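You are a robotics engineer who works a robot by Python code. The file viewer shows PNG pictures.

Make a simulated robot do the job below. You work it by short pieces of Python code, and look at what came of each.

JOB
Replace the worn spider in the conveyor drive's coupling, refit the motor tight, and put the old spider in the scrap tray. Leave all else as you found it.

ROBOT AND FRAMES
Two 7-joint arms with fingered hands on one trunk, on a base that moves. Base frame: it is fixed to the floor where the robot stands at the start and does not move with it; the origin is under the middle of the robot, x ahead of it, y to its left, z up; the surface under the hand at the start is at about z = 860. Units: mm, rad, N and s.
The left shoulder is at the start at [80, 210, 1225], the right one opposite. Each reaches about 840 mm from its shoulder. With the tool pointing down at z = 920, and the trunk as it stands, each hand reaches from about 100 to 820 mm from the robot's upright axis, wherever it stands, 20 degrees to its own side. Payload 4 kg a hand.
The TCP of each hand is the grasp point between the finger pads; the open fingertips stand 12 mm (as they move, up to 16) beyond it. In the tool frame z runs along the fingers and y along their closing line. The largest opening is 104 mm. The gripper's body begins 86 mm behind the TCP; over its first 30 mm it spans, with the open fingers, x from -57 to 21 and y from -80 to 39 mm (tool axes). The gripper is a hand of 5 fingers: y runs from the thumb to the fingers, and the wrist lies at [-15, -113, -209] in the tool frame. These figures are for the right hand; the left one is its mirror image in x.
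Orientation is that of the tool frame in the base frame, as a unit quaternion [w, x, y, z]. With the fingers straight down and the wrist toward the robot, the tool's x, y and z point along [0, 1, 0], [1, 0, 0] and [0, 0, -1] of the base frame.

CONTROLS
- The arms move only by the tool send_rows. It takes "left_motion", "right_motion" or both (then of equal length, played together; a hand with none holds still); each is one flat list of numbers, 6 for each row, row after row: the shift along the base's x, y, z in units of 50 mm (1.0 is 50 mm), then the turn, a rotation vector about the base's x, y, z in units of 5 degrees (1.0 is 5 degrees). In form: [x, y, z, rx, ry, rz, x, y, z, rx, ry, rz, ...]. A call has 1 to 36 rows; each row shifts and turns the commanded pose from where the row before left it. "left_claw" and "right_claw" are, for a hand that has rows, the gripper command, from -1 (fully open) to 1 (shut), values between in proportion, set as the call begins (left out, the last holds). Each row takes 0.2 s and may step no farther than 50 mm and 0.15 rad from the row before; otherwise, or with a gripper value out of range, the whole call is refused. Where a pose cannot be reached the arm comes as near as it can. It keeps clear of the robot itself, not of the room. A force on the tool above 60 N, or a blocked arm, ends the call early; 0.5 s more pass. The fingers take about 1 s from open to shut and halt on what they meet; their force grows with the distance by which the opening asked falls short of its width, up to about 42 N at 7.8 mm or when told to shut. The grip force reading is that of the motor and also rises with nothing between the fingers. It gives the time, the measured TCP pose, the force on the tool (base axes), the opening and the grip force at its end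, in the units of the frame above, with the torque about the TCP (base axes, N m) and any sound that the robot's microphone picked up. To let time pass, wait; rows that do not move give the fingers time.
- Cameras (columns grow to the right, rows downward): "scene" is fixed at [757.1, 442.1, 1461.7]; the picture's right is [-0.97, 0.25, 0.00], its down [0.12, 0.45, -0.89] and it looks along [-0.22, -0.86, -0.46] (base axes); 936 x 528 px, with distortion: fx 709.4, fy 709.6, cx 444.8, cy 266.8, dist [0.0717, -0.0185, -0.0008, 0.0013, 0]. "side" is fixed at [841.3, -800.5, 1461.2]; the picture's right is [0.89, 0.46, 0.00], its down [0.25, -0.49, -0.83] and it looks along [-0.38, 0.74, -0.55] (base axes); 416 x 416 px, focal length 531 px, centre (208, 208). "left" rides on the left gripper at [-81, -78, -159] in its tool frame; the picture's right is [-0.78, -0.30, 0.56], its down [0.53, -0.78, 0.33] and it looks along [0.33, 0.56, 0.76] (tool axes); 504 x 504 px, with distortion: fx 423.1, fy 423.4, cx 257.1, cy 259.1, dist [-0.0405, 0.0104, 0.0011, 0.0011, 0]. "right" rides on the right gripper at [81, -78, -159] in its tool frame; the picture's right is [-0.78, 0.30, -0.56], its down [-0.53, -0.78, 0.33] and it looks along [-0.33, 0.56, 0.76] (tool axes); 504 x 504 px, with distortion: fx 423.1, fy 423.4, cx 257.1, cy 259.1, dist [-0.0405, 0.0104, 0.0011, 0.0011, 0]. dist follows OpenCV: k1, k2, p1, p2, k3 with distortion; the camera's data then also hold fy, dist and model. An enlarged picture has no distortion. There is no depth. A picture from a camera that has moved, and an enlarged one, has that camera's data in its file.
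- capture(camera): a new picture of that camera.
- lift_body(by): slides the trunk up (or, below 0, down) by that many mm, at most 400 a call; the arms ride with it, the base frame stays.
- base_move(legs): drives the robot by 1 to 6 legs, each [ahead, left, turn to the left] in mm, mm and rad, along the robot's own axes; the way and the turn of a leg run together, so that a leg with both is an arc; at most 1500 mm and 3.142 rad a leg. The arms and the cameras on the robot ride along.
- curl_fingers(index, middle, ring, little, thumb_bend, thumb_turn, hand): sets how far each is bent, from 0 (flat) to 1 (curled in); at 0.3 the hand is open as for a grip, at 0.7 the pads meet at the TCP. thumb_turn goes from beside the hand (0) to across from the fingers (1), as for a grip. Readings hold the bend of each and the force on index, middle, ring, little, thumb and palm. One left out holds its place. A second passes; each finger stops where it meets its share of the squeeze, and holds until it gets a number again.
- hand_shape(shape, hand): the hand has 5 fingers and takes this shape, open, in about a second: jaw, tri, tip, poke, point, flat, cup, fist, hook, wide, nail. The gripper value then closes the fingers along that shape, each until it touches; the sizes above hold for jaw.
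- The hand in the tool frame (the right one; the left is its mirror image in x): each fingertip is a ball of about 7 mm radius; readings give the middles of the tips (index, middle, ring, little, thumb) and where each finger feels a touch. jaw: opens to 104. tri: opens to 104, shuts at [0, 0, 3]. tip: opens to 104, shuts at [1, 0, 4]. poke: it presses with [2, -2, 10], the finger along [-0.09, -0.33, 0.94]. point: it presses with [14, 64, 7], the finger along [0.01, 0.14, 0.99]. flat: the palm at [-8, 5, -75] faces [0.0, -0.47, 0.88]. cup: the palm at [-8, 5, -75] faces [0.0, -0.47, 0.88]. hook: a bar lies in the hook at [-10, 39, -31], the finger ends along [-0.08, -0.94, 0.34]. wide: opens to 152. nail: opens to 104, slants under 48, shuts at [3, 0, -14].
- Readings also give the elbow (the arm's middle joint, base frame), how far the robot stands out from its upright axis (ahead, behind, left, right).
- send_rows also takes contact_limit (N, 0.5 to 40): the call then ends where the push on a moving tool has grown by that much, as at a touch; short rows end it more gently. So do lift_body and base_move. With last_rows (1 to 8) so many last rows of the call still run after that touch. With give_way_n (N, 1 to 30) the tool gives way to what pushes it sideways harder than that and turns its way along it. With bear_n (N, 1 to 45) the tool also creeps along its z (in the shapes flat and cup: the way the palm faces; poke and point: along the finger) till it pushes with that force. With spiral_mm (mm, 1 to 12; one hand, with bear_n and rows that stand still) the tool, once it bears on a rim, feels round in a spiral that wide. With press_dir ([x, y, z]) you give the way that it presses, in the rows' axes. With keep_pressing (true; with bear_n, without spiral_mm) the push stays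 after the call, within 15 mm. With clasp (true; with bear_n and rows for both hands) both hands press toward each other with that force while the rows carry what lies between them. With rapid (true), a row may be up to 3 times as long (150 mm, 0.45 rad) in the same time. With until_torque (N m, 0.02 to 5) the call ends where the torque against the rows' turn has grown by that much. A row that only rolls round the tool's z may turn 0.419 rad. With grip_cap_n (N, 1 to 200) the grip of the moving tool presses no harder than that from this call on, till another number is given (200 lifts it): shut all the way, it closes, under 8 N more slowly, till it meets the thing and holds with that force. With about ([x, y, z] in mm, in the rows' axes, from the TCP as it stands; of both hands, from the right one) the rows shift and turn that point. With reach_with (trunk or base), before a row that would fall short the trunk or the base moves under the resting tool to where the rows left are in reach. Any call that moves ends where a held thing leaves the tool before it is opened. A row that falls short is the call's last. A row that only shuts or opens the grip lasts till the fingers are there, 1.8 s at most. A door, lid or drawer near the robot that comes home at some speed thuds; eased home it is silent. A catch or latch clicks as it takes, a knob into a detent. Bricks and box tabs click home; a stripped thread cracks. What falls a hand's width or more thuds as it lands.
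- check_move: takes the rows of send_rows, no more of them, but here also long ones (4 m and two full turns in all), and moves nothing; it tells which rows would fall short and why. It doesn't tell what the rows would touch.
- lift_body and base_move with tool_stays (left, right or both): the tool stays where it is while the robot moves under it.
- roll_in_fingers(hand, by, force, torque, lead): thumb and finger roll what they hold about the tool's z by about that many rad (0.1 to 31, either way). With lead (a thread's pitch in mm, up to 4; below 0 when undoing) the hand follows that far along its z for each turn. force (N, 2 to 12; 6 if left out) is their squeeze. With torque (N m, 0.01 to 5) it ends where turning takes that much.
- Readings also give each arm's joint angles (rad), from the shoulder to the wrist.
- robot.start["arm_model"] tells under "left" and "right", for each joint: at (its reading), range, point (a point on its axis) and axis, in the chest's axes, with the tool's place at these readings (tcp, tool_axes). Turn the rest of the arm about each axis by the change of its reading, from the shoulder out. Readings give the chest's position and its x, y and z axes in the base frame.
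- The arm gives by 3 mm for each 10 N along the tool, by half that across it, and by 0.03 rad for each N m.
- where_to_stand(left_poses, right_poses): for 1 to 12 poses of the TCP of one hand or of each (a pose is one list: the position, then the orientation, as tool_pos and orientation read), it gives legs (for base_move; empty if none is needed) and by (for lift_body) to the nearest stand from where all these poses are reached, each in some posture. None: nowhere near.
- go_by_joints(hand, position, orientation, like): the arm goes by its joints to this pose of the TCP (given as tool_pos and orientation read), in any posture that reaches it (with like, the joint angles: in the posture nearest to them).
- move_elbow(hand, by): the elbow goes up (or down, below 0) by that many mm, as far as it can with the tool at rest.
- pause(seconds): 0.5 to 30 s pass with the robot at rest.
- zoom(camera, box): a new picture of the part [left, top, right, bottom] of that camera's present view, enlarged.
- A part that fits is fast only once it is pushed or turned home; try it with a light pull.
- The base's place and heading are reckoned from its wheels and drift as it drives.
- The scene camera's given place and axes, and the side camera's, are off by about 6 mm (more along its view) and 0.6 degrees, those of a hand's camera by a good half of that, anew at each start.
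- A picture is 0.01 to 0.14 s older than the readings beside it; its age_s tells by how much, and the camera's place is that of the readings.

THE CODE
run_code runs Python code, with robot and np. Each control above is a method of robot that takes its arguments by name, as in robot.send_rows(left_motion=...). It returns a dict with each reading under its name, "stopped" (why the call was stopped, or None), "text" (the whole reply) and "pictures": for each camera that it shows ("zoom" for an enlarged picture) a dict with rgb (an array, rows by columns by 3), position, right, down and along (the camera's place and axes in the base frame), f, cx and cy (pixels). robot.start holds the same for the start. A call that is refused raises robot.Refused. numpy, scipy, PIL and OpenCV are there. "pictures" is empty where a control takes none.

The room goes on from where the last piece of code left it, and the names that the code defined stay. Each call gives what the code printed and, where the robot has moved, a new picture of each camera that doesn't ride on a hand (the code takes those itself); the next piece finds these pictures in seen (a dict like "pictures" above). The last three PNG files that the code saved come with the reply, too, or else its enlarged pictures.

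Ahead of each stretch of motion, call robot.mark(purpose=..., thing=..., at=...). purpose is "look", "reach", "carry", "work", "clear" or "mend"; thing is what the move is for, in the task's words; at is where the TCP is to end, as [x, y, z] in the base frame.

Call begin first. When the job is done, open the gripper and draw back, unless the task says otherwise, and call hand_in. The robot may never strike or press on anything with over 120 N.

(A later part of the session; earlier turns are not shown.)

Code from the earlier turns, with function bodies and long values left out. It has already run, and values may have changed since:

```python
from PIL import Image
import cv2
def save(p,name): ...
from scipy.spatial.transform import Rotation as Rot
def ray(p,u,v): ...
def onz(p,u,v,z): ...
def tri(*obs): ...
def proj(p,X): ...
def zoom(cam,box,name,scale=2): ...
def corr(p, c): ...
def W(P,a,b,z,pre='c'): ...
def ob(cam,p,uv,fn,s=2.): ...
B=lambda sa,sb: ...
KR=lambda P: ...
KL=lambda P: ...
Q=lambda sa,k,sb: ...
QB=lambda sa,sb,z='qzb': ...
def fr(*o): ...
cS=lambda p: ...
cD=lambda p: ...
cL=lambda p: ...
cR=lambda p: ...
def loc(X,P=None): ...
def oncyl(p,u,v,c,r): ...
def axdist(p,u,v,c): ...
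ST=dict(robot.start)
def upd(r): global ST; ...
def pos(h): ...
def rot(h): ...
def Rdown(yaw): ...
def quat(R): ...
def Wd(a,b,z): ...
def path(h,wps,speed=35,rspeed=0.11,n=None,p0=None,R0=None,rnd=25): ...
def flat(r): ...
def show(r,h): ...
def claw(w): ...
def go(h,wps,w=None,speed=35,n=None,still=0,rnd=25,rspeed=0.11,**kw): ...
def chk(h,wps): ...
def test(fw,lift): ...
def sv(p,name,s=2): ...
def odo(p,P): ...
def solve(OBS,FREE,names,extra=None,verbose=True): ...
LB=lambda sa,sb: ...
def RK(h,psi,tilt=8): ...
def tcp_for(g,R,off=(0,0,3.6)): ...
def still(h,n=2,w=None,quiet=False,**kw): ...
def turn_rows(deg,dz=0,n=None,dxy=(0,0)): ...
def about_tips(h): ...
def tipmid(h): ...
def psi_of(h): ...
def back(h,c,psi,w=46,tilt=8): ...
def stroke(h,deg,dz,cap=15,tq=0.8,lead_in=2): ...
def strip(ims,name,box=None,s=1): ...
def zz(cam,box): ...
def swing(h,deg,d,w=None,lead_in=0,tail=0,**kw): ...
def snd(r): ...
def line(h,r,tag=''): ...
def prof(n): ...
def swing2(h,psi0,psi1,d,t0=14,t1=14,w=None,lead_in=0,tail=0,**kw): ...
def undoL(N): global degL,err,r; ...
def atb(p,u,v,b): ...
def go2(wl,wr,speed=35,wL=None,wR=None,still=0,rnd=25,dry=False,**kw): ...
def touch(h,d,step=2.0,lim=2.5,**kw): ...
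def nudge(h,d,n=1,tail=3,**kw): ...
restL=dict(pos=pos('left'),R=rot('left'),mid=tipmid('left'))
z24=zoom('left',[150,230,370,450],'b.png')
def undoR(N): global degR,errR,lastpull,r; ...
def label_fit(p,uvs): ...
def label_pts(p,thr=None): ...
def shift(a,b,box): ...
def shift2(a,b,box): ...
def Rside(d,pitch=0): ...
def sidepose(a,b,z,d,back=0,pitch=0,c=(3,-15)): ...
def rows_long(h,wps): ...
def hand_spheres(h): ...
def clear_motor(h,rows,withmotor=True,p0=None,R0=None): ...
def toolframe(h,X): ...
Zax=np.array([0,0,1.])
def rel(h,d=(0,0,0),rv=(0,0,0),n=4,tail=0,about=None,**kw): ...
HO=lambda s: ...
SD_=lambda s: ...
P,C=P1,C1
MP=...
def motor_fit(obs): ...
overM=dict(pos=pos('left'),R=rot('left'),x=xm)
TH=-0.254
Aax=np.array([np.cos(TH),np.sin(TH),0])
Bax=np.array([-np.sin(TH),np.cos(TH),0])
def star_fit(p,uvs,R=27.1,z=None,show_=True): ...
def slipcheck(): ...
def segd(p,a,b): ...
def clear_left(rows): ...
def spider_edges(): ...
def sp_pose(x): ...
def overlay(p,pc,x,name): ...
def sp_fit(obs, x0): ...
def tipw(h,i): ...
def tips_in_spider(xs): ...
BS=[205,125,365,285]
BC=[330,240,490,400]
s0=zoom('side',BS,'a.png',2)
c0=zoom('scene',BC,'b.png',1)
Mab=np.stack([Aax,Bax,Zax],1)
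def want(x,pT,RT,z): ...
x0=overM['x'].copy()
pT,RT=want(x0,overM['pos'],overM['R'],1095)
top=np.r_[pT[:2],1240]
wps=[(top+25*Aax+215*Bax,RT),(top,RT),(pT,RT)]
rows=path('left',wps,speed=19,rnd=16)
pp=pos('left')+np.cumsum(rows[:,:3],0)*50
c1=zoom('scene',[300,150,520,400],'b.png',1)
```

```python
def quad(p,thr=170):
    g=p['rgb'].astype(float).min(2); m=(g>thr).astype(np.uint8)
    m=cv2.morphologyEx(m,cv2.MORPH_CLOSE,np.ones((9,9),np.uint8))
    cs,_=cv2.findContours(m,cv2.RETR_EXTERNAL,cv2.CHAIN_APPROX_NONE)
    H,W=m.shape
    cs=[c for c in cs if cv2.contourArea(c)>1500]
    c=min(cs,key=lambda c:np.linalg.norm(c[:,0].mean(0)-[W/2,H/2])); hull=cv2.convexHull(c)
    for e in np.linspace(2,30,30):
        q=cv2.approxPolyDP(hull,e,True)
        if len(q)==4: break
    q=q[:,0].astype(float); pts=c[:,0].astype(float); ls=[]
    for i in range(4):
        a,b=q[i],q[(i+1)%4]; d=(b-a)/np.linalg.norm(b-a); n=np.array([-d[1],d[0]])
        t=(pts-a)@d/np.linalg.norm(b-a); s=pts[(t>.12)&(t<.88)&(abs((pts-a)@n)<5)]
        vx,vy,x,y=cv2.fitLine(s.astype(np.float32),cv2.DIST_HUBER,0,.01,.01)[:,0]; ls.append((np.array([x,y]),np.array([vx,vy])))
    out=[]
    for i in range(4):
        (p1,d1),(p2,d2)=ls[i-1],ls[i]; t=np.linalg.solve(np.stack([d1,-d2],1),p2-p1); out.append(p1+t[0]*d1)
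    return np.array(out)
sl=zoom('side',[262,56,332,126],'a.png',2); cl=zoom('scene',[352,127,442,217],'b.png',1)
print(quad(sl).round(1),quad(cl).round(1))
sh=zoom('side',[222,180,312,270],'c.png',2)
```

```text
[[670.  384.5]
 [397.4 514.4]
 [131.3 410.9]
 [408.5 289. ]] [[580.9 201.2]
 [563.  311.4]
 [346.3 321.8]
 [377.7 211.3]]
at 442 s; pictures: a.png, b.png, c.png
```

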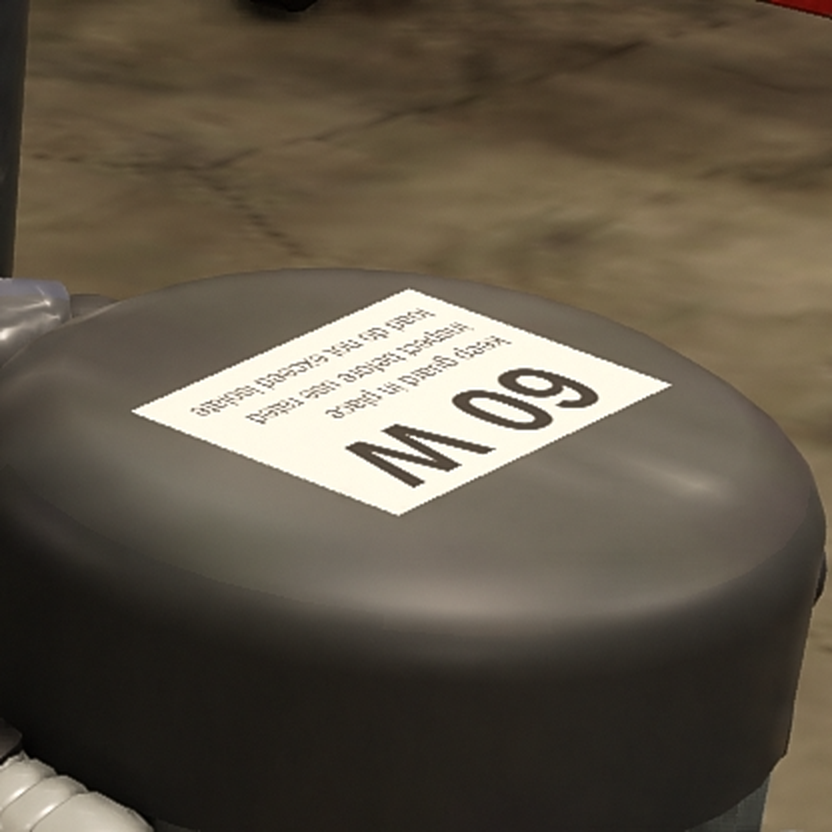

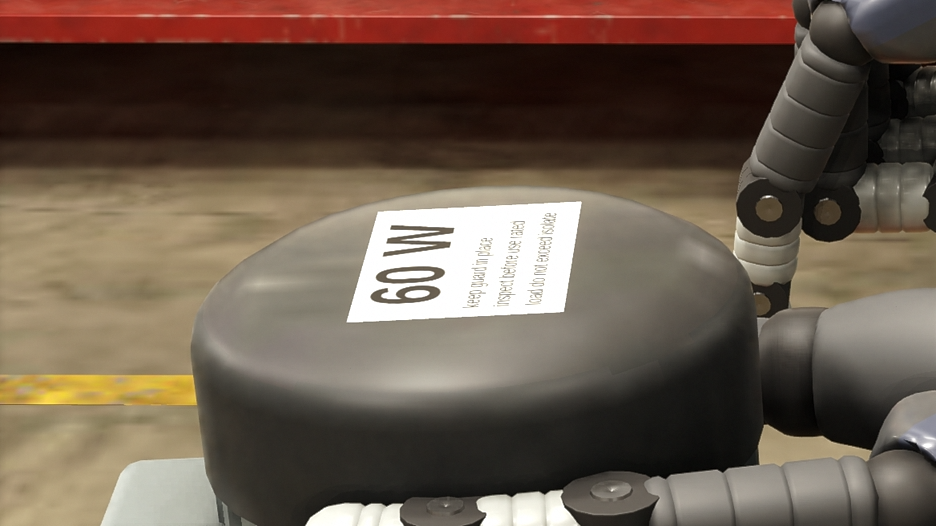

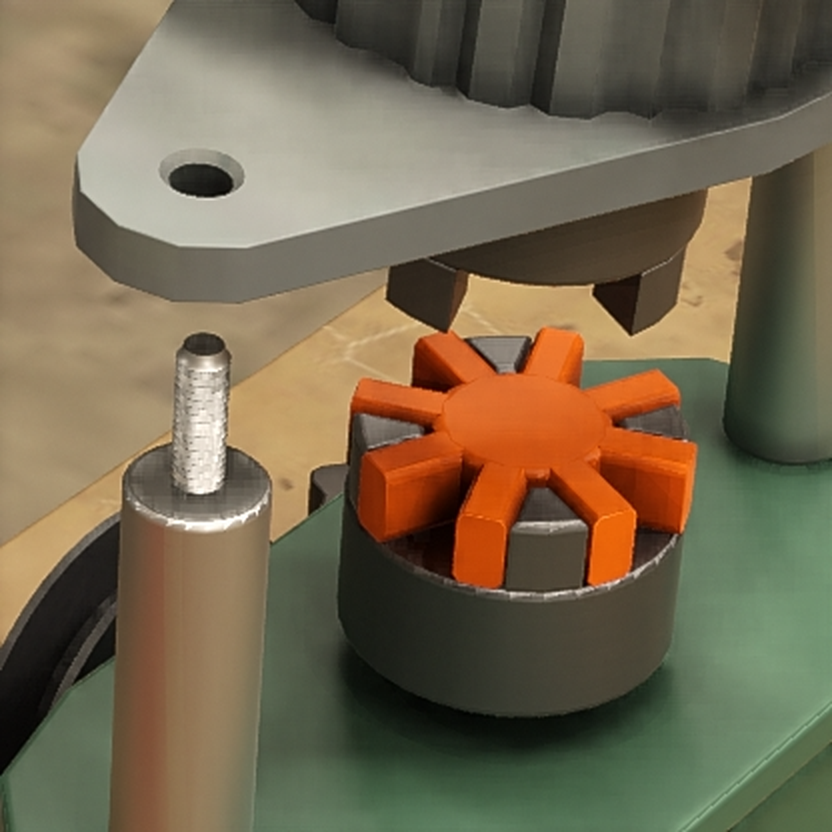

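```python
def labobs(sl,cl):
    qs=quad(sl); qc=quad(cl); o=[]
    o+=[(cD(sl),'lpp',qs[qs[:,0].argmax()]),(cD(sl),'lmm',qs[qs[:,0].argmin()]),(cD(sl),'lpm',qs[qs[:,1].argmax()]),(cD(sl),'lmp',qs[qs[:,1].argmin()])]
    s=qc.sum(1); d=qc[:,0]-qc[:,1]
    o+=[(cS(cl),'lpm',qc[s.argmin()]),(cS(cl),'lmp',qc[s.argmax()]),(cS(cl),'lmm',qc[d.argmax()]),(cS(cl),'lpp',qc[d.argmin()])]
    return o
ch=zoom('scene',[357,305,447,395],'b.png',1)
x1=motor_fit(labobs(sl,cl)+[(cD(sh),'hR',(202,173)),(cS(c1),'hL',(451,387))])
R_=Rot.from_euler('z',TH)*Rot.from_rotvec(np.radians(x1[3:])); c_=Wd(*x1[:3])
for k in('hL','hR'): print(k,loc(c_+R_.apply(MP[k])), proj(cS(ch),c_+R_.apply(MP[k])),proj(cD(sh),c_+R_.apply(MP[k])))
# jaw corners
def jawcorner(u,v,r=26):
    o,d=ray(cD(sh),u,v); o=R_.inv().apply(o-c_); d=R_.inv().apply(d)
    t=np.roots([d[0]**2+d[1]**2,2*(o[0]*d[0]+o[1]*d[1]),o[0]**2+o[1]**2-r*r]); t=t.real.min(); q=o+t*d
    return round(np.degrees(np.arctan2(q[1],q[0])),1),round(q[2],1)
for r_ in (25,26,27):
    print(r_,[jawcorner(*uv,r_) for uv in [(387,298),(447,333),(633,335),(675,303)]])
```

```text
flange centre (a,b,z) [  -1.6    1.5 1095. ] rot about a,b,z [0.0, 3.48, -1.04] rms 0.79
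hL [  -0.4   86.6 1095. ] [[470.9 167.2]] [[ 873.6 -238.3]]
hR [  -2.8  -83.6 1095.1] [[ 530.6 -320.2]] [[202.9 176.2]]
25 [(-106.3, -56.0), (-78.3, -56.0), (-6.5, -56.8), (29.3, -59.8)]
26 [(-103.8, -54.9), (-77.5, -55.2), (-9.4, -55.7), (21.0, -57.2)]
27 [(-101.6, -53.9), (-76.7, -54.5), (-11.9, -54.6), (11.7, -54.0)]
at 442 s; pictures: b.png
```

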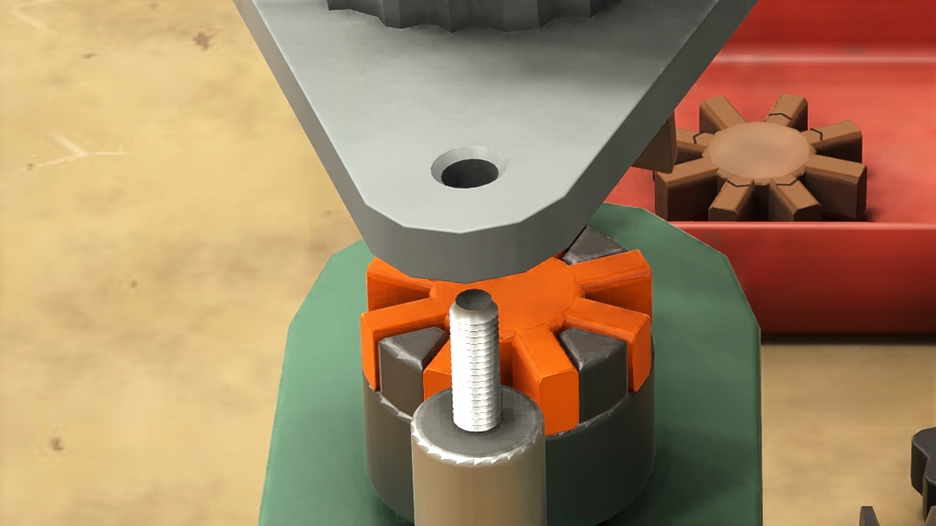

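```python
robot.mark(purpose='carry',thing='motor',at=[649.8,-193.3,1143])
r=rel('left',(1.6,-1.5,-12.5),(0,-3.48,1.04),n=6,tail=1,about=c_)
slipcheck()
def mlook(z):
    global sl,cl,sh,ch
    def box(cam,X,w):
        p=robot.capture(camera=cam)['pictures'][cam]; u,v=proj((cD if cam=='side' else cS)(p),X)[0]; return [int(u-w/2),int(v-w/2),int(u-w/2)+w,int(v-w/2)+w]
    sl=zoom('side',box('side',Wd(0,0,z+127),70),'l1.png',2); cl=zoom('scene',box('scene',Wd(0,0,z+127),90),'l2.png',1)
    sh=zoom('side',[222,180,312,270],'a.png',2); ch=zoom('scene',[357,305,447,395],'b.png',1)
mlook(1082.5)
x2=motor_fit(labobs(sl,cl))
```

```text
left pos [ 645.9 -192.2 1176.9] loc [   6.4   -4.  1176.9] yaw 65.9 tilt [51.95, -23.26] F [0.0, 0.1, -25.7] T [-0.11, -0.03, 0.0] w 88.4 g 41.8
   ff [22.1, 13.1, 6.2, 10.6, 49.0, 0.0] tips [[-2.3, 51.4, 4.3], [12.8, 48.8, 4.3], [28.9, 49.7, 0.3], [44.3, 56.3, -17.2], [8.3, -46.3, 3.5]] q [-1.22, 0.777, 0.644, 1.351, -1.904, -1.018, 2.798]
    clock: 443.6 | left_touch: [[-3.6, 46.7, -13.2], [12.9, 45.0, 2.7], [29.4, 47.1, -1.4], [45.0, 42.5, -31.3], [6.9, -41.4, -10.8]] | left joints allow a turn about the tool's z of: [6.283, -4.014] | stopped: None
motor slip px (-35.2, 31.9) t 443.6 [22.1, 13.1, 6.2, 10.6, 49.0, 0.0]
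flange centre (a,b,z) [  -0.    -1.4 1082.8] rot about a,b,z [0.18, 0.33, -0.1] rms 0.61
at 444 s; pictures: scene, side, l2.png, a.png, b.png
```

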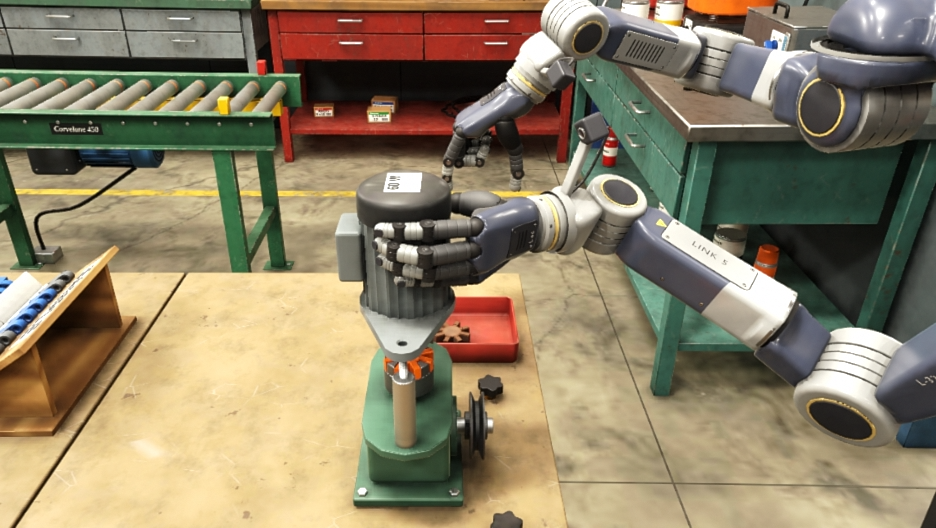

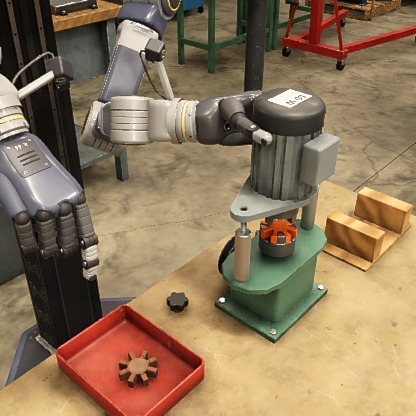

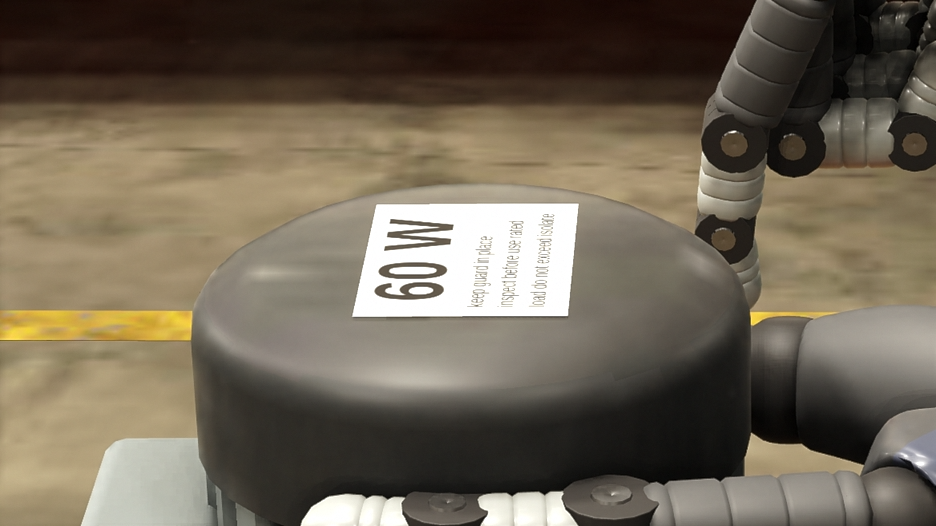

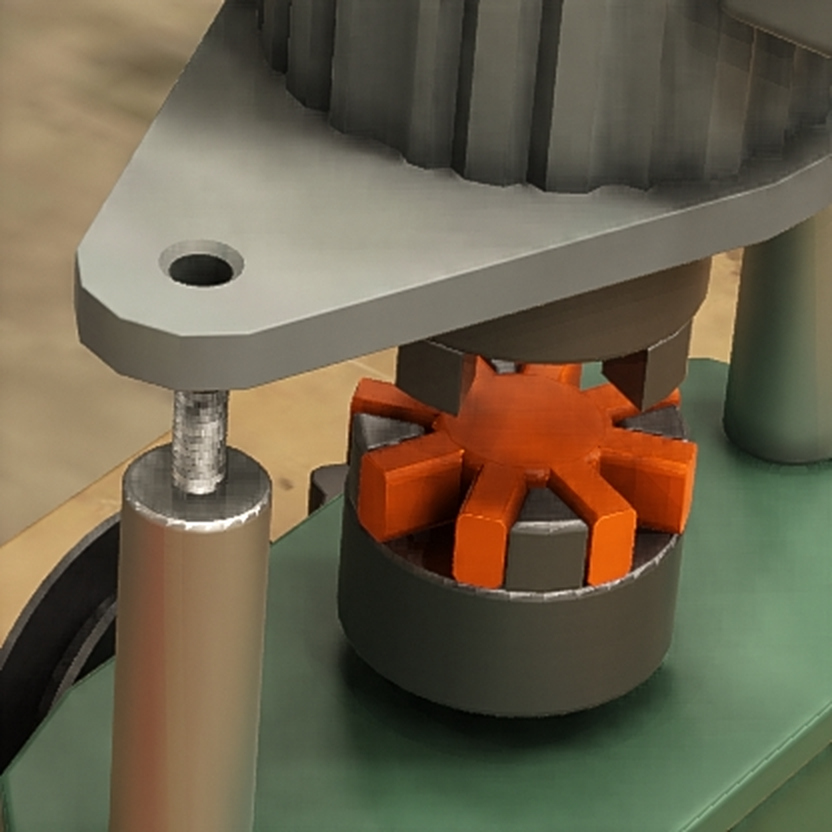

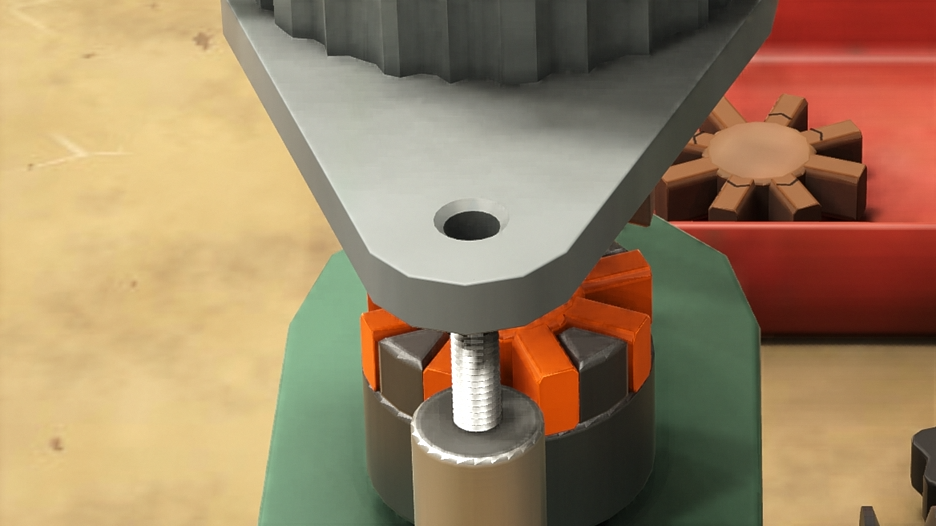

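```python
x2=motor_fit(labobs(sl,cl)+[(cD(sh),'hR',(201.5,263)),(cS(ch),'hL',(471.5,219))])
for b,p,uv in((85,cS(ch),(471.5,219)),(-85,cD(sh),(201.5,263))):
    print(b,loc(onz(p,*uv,x2[2])),proj(p,Wd(0,b,x2[2])))
```

```text
flange centre (a,b,z) [  -0.2   -1.2 1082.8] rot about a,b,z [0.22, 0.41, -0.11] rms 0.8
85 [  -0.    83.4 1082.8] [[470.8 224.7]]
-85 [  -0.4  -86.2 1082.8] [[208.8 260.4]]
at 444 s; pictures: none, as the robot has not moved
```

```python
robot.mark(purpose='carry',thing='motor',at=[646.3,-191.0,1148])
d0=Mab@np.array([0.1,0.6,-1.3]); rv=Mab@np.array([0,-0.15,0.05])
rows=np.r_[np.tile(np.r_[d0/50,rv/5],(2,1)),np.tile([0,0,-3/50,0,0,0],(11,1))]
r=upd(robot.send_rows(left_motion=flat(rows),contact_limit=12)); show(r,'left')
slipcheck()
mlook(pos('left')[2]-94); x3=motor_fit(labobs(sl,cl))
```

```text
left pos [ 647.6 -190.5 1148. ] loc [   7.6   -1.9 1148. ] yaw 66.1 tilt [51.96, -23.11] F [0.7, -0.7, -16.4] T [0.05, -0.02, 0.04] w 88.5 g 42.0
   ff [22.2, 12.5, 6.1, 10.2, 49.5, 0.0] tips [[-3.0, 51.7, 4.2], [12.8, 48.8, 4.3], [28.6, 50.2, 0.0], [42.4, 56.4, -18.1], [7.3, -45.7, 3.5]] q [-1.208, 0.721, 0.639, 1.312, -1.923, -1.037, 2.896]
    clock: 447.2 | left_touch: [[-5.7, 46.8, -13.0], [12.3, 45.5, 3.6], [28.2, 46.4, -2.1], [45.2, 42.3, -31.4], [4.6, -41.9, -9.4]] | left joints allow a turn about the tool's z of: [6.283, -4.189] | stopped in row 13 (left hand): the force on the tool changed by as much as was asked; the commanded pose now lies on the row's line, as far along as the tool got | stopped: stopped in row 13 (left hand): the force on the tool changed by as much as was asked; the commanded pose now lies on the row's line, as far along as the tool got
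motor slip px (-23.5, 23.0) t 447.2 [22.2, 12.5, 6.1, 10.2, 49.5, 0.0]
flange centre (a,b,z) [   0.4    0.2 1054.1] rot about a,b,z [-0.16, -0.03, 0.25] rms 0.49
at 447 s; pictures: scene, side, l2.png, a.png, b.png
```

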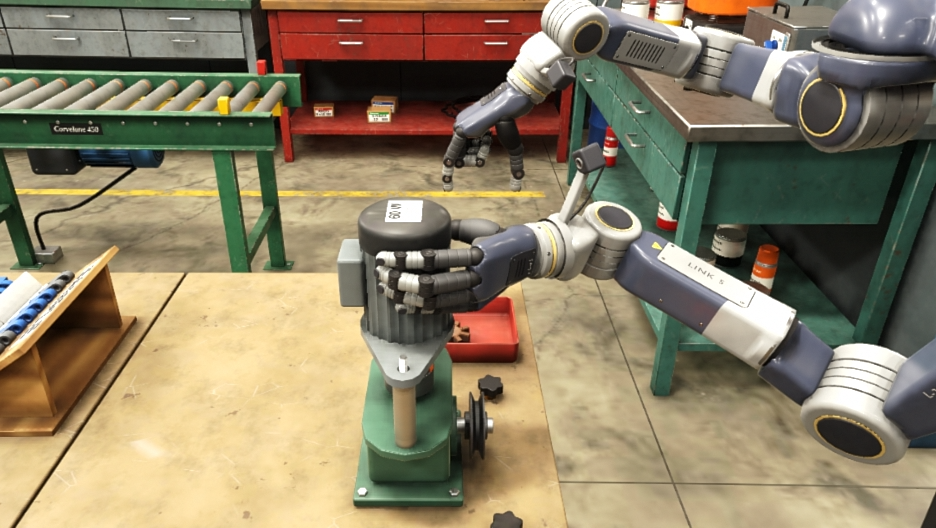

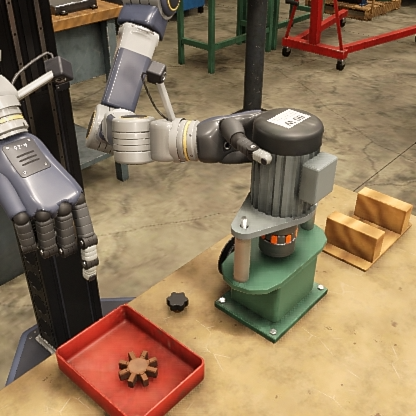

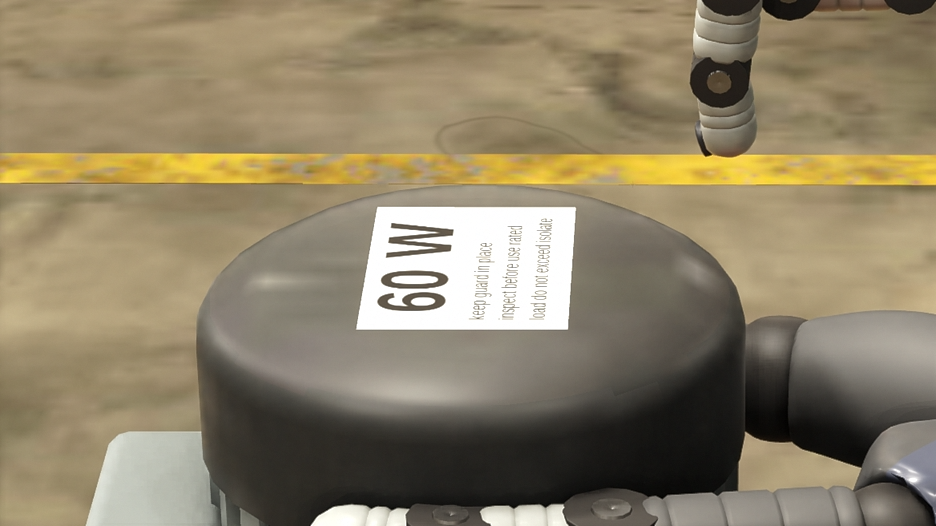

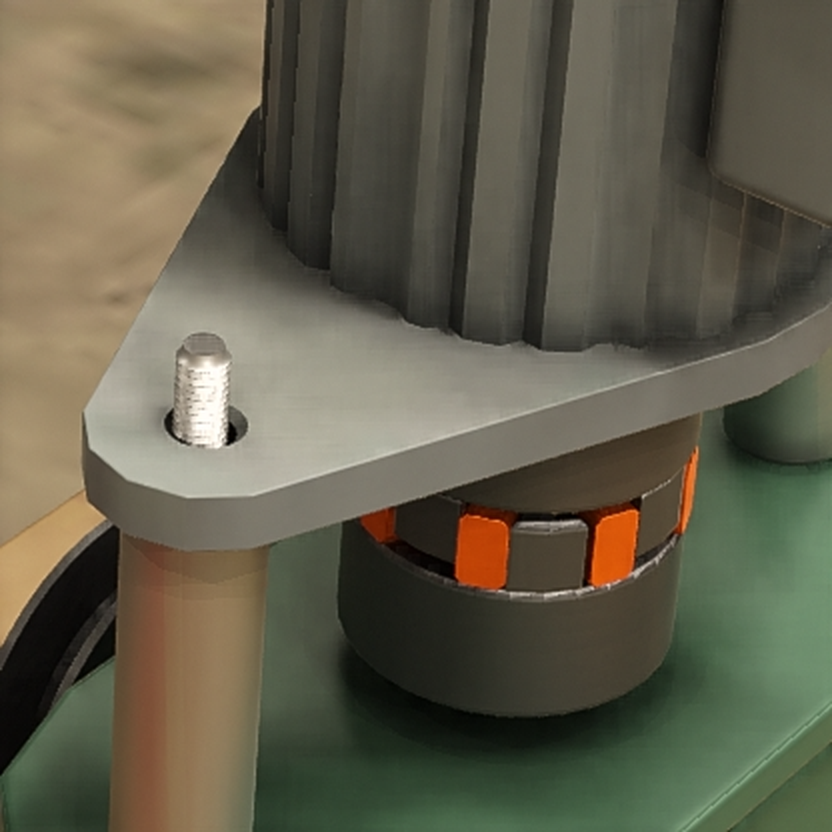

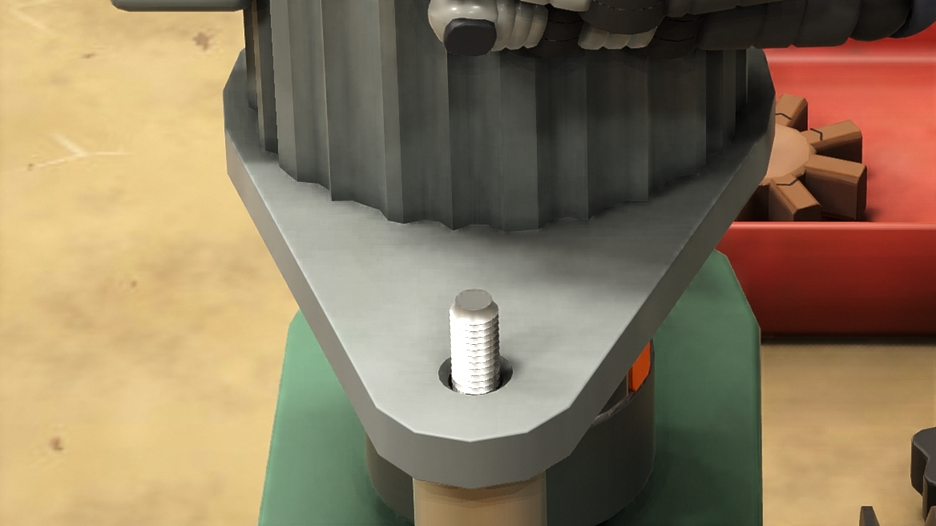

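```python
r=nudge('left',[0,0,-6.0],n=2,tail=1); show(r,'left')
p=pos('left'); zt=rot('left').apply([0,0,1]); zt[2]=0; zt/=np.linalg.norm(zt)
print(loc(p+zt)-loc(p), rot('left').apply([0,0,1]))
B1=p-zt*120
RL0=RK('left',0,14); hov=Wd(-112,122,975)
rows=np.r_[path('left',[(B1,None)],speed=30),path('left',[(hov,RL0)],p0=B1,R0=rot('left'))]
print(len(rows)); print(robot.check_move(left_motion=flat(rows))['text'])
print(clear_motor('left',rows))
```

```text
t 447.8 psi 80.6 tcp [ 646.1 -190.4 1146.9] mid [ 651.1 -188.7 1146.9] w 88.5 Fm [2.3, -0.9, -4.3] Tz -0.05 ff 23.5 47.2  
left pos [ 646.1 -190.4 1146.9] loc [   6.1   -2.2 1146.9] yaw 66.1 tilt [51.95, -23.12] F [2.3, -0.9, -4.3] T [0.29, 0.02, -0.05] w 88.5 g 41.4
   ff [23.5, 12.8, 6.2, 8.7, 47.2, 0.0] tips [[-4.2, 52.9, 3.9], [11.6, 48.7, 3.2], [28.6, 50.2, 0.0], [42.3, 56.0, -17.5], [5.3, -45.8, 3.8]] q [-1.203, 0.716, 0.632, 1.304, -1.929, -1.038, 2.908]
    clock: 447.8 | left_touch: [[-5.5, 47.1, -14.6], [12.4, 45.7, 2.7], [26.7, 46.6, -1.9], [44.2, 42.1, -31.8], [4.1, -42.2, -9.9]] | left joints allow a turn about the tool's z of: [6.283, -4.189] | stopped: None
[ 1.  -0.2  0. ] [ 0.9 -0.4  0.1]
27
every row is in reach
left fingertips at the last pose, as now bent (base frame): [[613.0, -57.0, 964.0], [614.0, -41.0, 960.0], [619.0, -25.0, 960.0], [630.0, -9.0, 974.0], [521.0, -25.0, 962.0]]
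[(-9, 'motor'), (-5, 'motor'), (6, 'motor'), (23, 'motor'), (43, 'motor'), (58, 'motor'), (64, 'motor'), (64, 'motor'), (65, 'motor'), (66, 'motor'), (66, 'motor'), (66, 'motor'), (66, 'motor'), (65, 'motor'), (65, 'motor'), (62, 'stud'), (58, 'post'), (53, 'post'), (48, 'post'), (46, 'post'), (45, 'post'), (45, 'post'), (37, 'plate'), (27, 'plate'), (17, 'plate'), (11, 'plate'), (10, 'plate')]
at 448 s; pictures: scene, side
```

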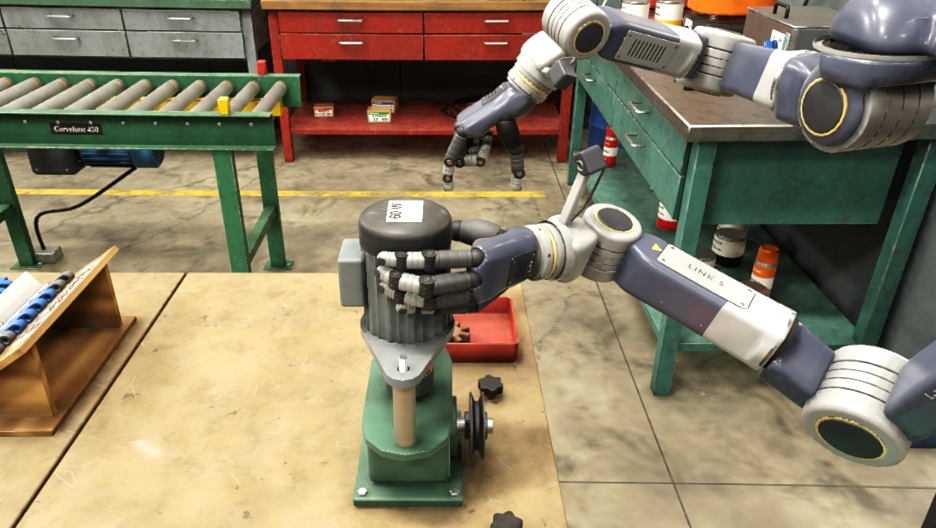

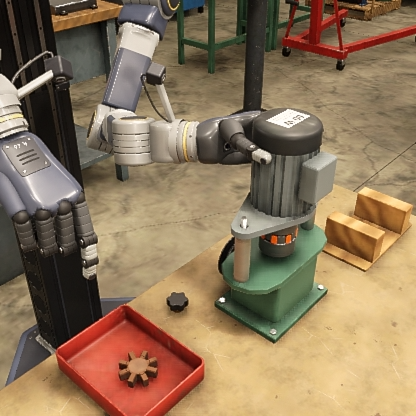

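```python
B1=p-zt*112
robot.mark(purpose='clear',thing='motor',at=[float(v) for v in B1])
rows=np.r_[np.zeros((3,6)),path('left',[(B1,None)],speed=28)]
r=upd(robot.send_rows(left_motion=flat(rows),left_claw=1-2*128/152)); show(r,'left'); print(ST['left_elbow'])
hov=Wd(-118,125,985)
rows=path('left',[(hov,RL0)],rspeed=0.125)
print(len(rows),clear_motor('left',rows))
```

```text
left pos [ 545.3 -143.1 1139.5] loc [-103.4   17.8 1139.5] yaw 66.1 tilt [51.96, -23.11] F [0.6, -0.4, 0.3] T [0.01, -0.01, 0.0] w 129.6 g 0.0
   ff [0.0, 0.1, 0.1, 0.0, 0.0, 0.0] tips [[-6.0, 69.8, -4.4], [10.9, 70.3, -3.8], [26.4, 71.3, -7.0], [42.6, 69.1, -27.9], [-0.1, -70.7, -6.4]] q [-1.496, 0.45, 0.641, 1.653, -1.824, -1.251, 2.791]
    clock: 452.9 | left joints allow a turn about the tool's z of: [1.745, -3.84] | stopped: None
[170.1, 61.9, 953.8]
18 [(75, 'motor'), (76, 'motor'), (77, 'motor'), (77, 'motor'), (76, 'motor'), (73, 'stud'), (68, 'stud'), (63, 'stud'), (57, 'stud'), (53, 'stud'), (47, 'post'), (42, 'post'), (39, 'post'), (39, 'post'), (38, 'post'), (33, 'plate'), (25, 'plate'), (21, 'plate')]
at 453 s; pictures: scene, side
```

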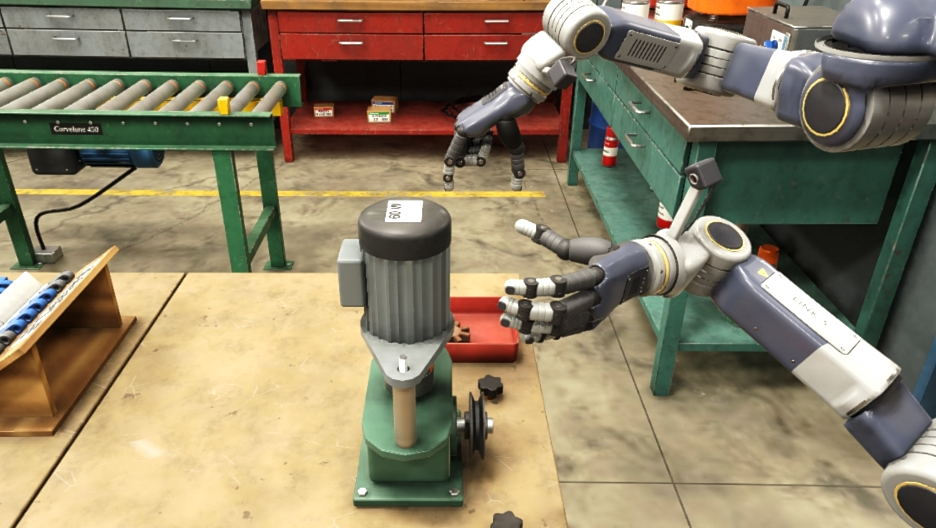

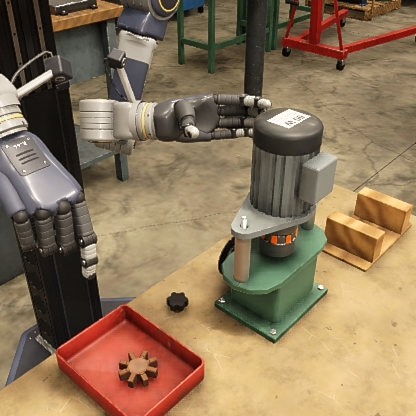

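```python
print(restL)
gL=np.array([572.5,-49.8,879.5])
hov=gL+[0,0,34]
wps=[(Wd(-112,122,985),RL0),(hov,RL0)]
rows=path('left',wps,rspeed=0.125)
print(robot.check_move(left_motion=flat(rows))['text'])
robot.mark(purpose='reach',thing='left star knob',at=[float(v) for v in gL])
r=upd(robot.hand_shape(shape='tip',hand='left'))
print(clear_motor('left',rows))
r=go('left',wps,w=50,rspeed=0.125); print(ST['left_elbow'])
z=zoom('left',[150,230,370,450],'a.png',2)
print(proj(cL(z),[570.5,-50,882.5]))
Image.fromarray(z24['rgb']).save('b.png')
```

```text
{'pos': array([572.8, -48.9, 879.8]), 'R': Rotation.from_matrix(array([[ 0.2,  1. , -0.1],
                            [ 0.9, -0.2, -0.2],
                            [-0.2, -0. , -1. ]])), 'mid': array([570.2, -49. , 876.5])}
every row is in reach
left fingertips at the last pose, as now bent (base frame): [[637.0, -73.0, 919.0], [642.0, -57.0, 914.0], [647.0, -41.0, 913.0], [650.0, -21.0, 929.0], [502.0, -31.0, 919.0]]
[(64, 'motor'), (64, 'motor'), (65, 'motor'), (66, 'motor'), (66, 'motor'), (67, 'motor'), (63, 'stud'), (58, 'stud'), (54, 'stud'), (48, 'post'), (44, 'post'), (43, 'post'), (42, 'post'), (42, 'post'), (35, 'plate'), (24, 'plate'), (10, 'plate'), (4, 'plate'), (2, 'plate'), (1, 'plate')]
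left pos [571.4 -49.7 912.9] loc [-102.   114.8  912.9] yaw -14.7 tilt [-3.72, -13.79] F [0.5, 0.0, -0.2] T [0.01, -0.01, -0.01] w 50.3 g 0.1
   ff [0.0, 0.0, 0.0, 0.0, 0.1, 0.0] tips [[0.5, 31.9, 4.4], [9.0, -2.5, -46.8], [24.9, -6.8, -54.5], [35.9, -9.5, -62.4], [0.3, -32.9, 3.0]] q [-0.892, 0.374, 0.85, 1.855, -0.066, -1.445, 0.049]
    clock: 458.7 | left joints allow a turn about the tool's z of: [3.665, -3.316] | stopped: None
[224.3, 78.9, 951.7]
[[629.7 579. ]]
at 459 s; pictures: scene, side, a.png, b.png
```

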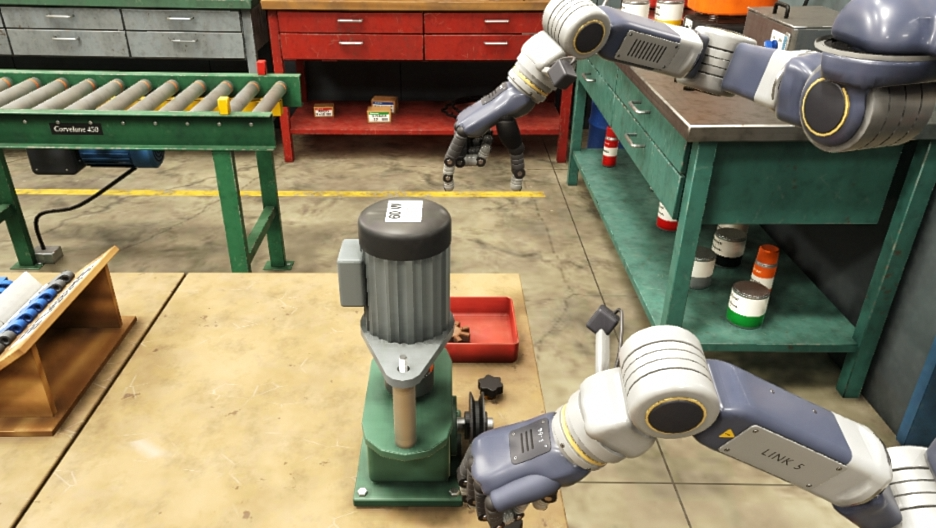

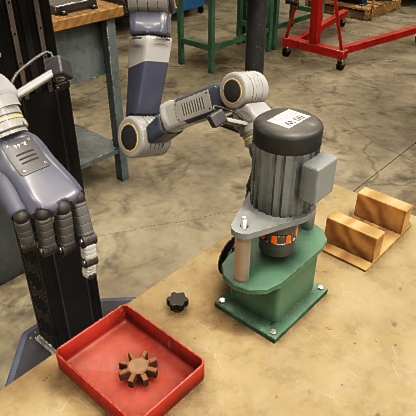

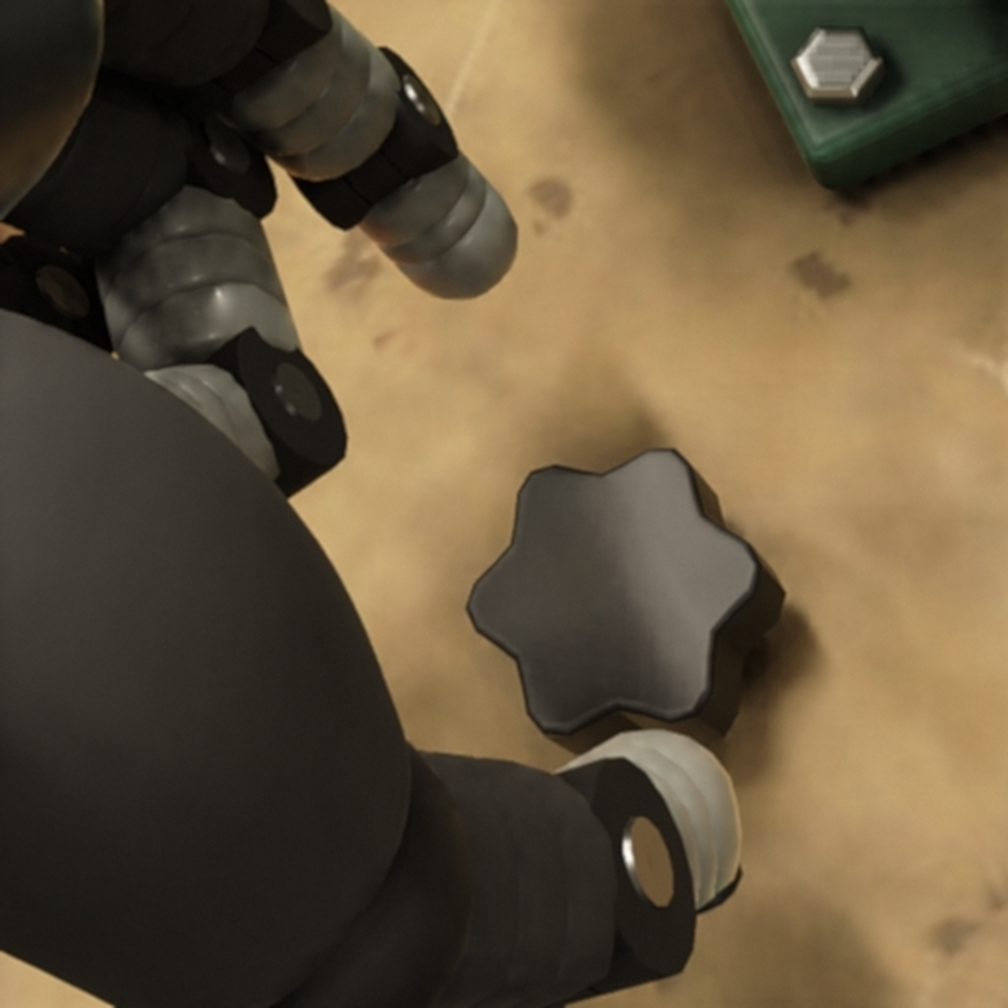

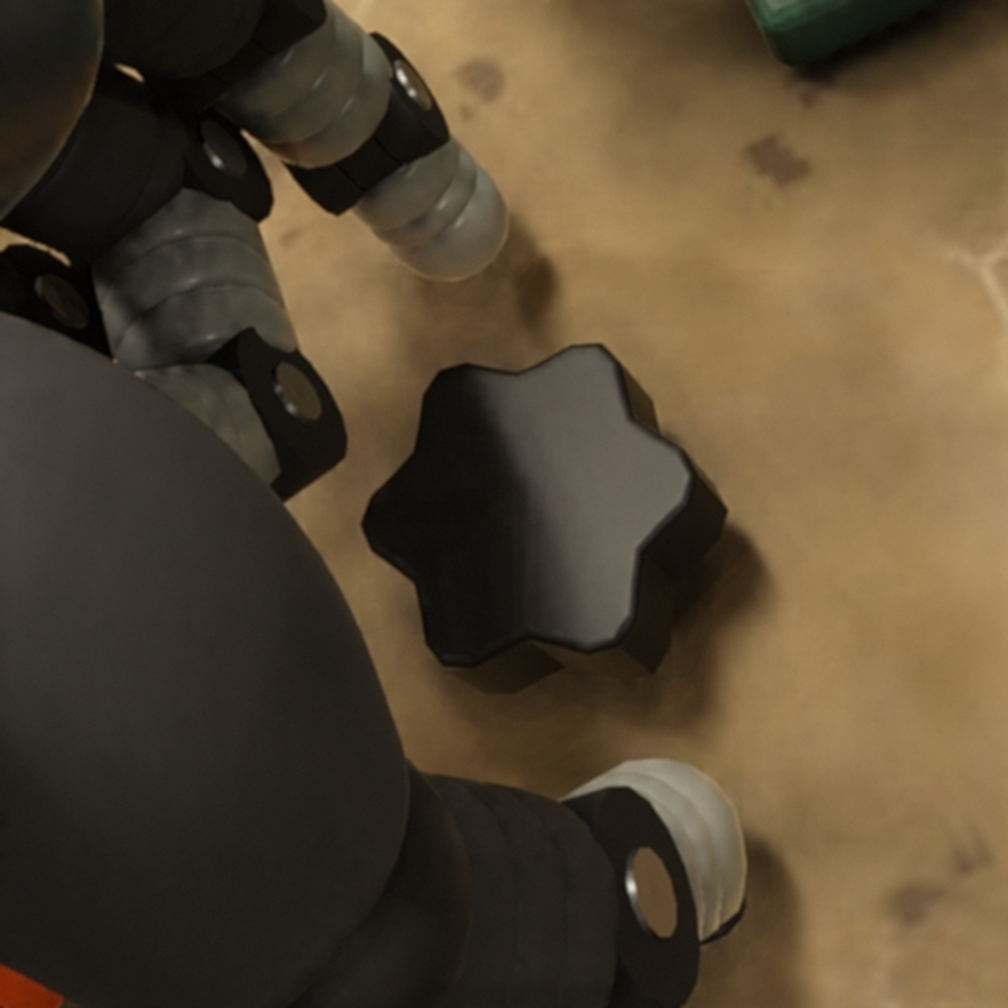

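```python
k1=onz(cL(z),610.7,590.2,882.5); k0=onz(cL(z24),525.3,504.3,882.5)
print(k1,k0,tipmid('left'),pos('left'))
print(tri((cL(z),610.7,590.2),(cL(z24),525.3,504.3)))
for (u,v) in [(547,469),(662,452),(754,573),(678,712),(552,729),(471,606)]:
    q=onz(cL(z),u,v,882.5)-k1; print(np.hypot(*q[:2]).round(1),np.degrees(np.arctan2(q[1],q[0])-TH).round())
print(z24['position'],z['position'])
print(C['L'],C['R'])
```

```text
[570.9 -47.5 882.5] [569.9 -48.8 882.5] [570.8 -50.1 909.2] [571.4 -49.7 912.9]
(array([578.2, -46.3, 864.9]), [0.5, 0.5])
16.7 7.0
16.7 -42.0
16.4 -108.0
15.6 189.0
16.3 135.0
16.7 72.0
[ 488.6  -70.6 1053. ] [ 487.   -69.5 1087.1]
[-1.5  1.4  1.2  0.  -0.   0. ] [-0.1 -0.5  2.3 -0.  -0.  -0. ]
at 459 s; pictures: none, as the robot has not moved
```

```python
tm=np.array([570.4,-48.4,876.4])
r=go('left',[(pos('left')+tm-tipmid('left'),RL0)],w=44,speed=20,still=1); line('left',r)
z=zoom('left',[150,230,370,450],'a.png',2)
```

```text
left pos [569.3 -48.5 880.9] loc [-104.3  115.4  880.9] yaw -14.7 tilt [-3.4, -13.11] F [-0.8, -0.5, 0.2] T [0.01, -0.02, 0.0] w 45.0 g 0.0
   ff [0.1, 0.0, 0.1, 0.0, 0.0, 0.1] tips [[0.1, 29.2, 4.2], [9.0, -2.5, -46.8], [24.9, -6.8, -54.5], [36.2, -8.3, -62.4], [0.1, -29.9, 3.1]] q [-0.911, 0.307, 0.853, 1.82, -0.038, -1.363, 0.075]
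    clock: 459.8 | left joints allow a turn about the tool's z of: [3.491, -3.316] | stopped: None
 t 459.8 psi -0.2 tcp [569.3 -48.5 880.9] mid [568.8 -49.2 877.3] w 45.0 Fm [-0.8, -0.5, 0.2] Tz 0.0 ff 0.1 0.0
at 460 s; pictures: scene, side, a.png
```

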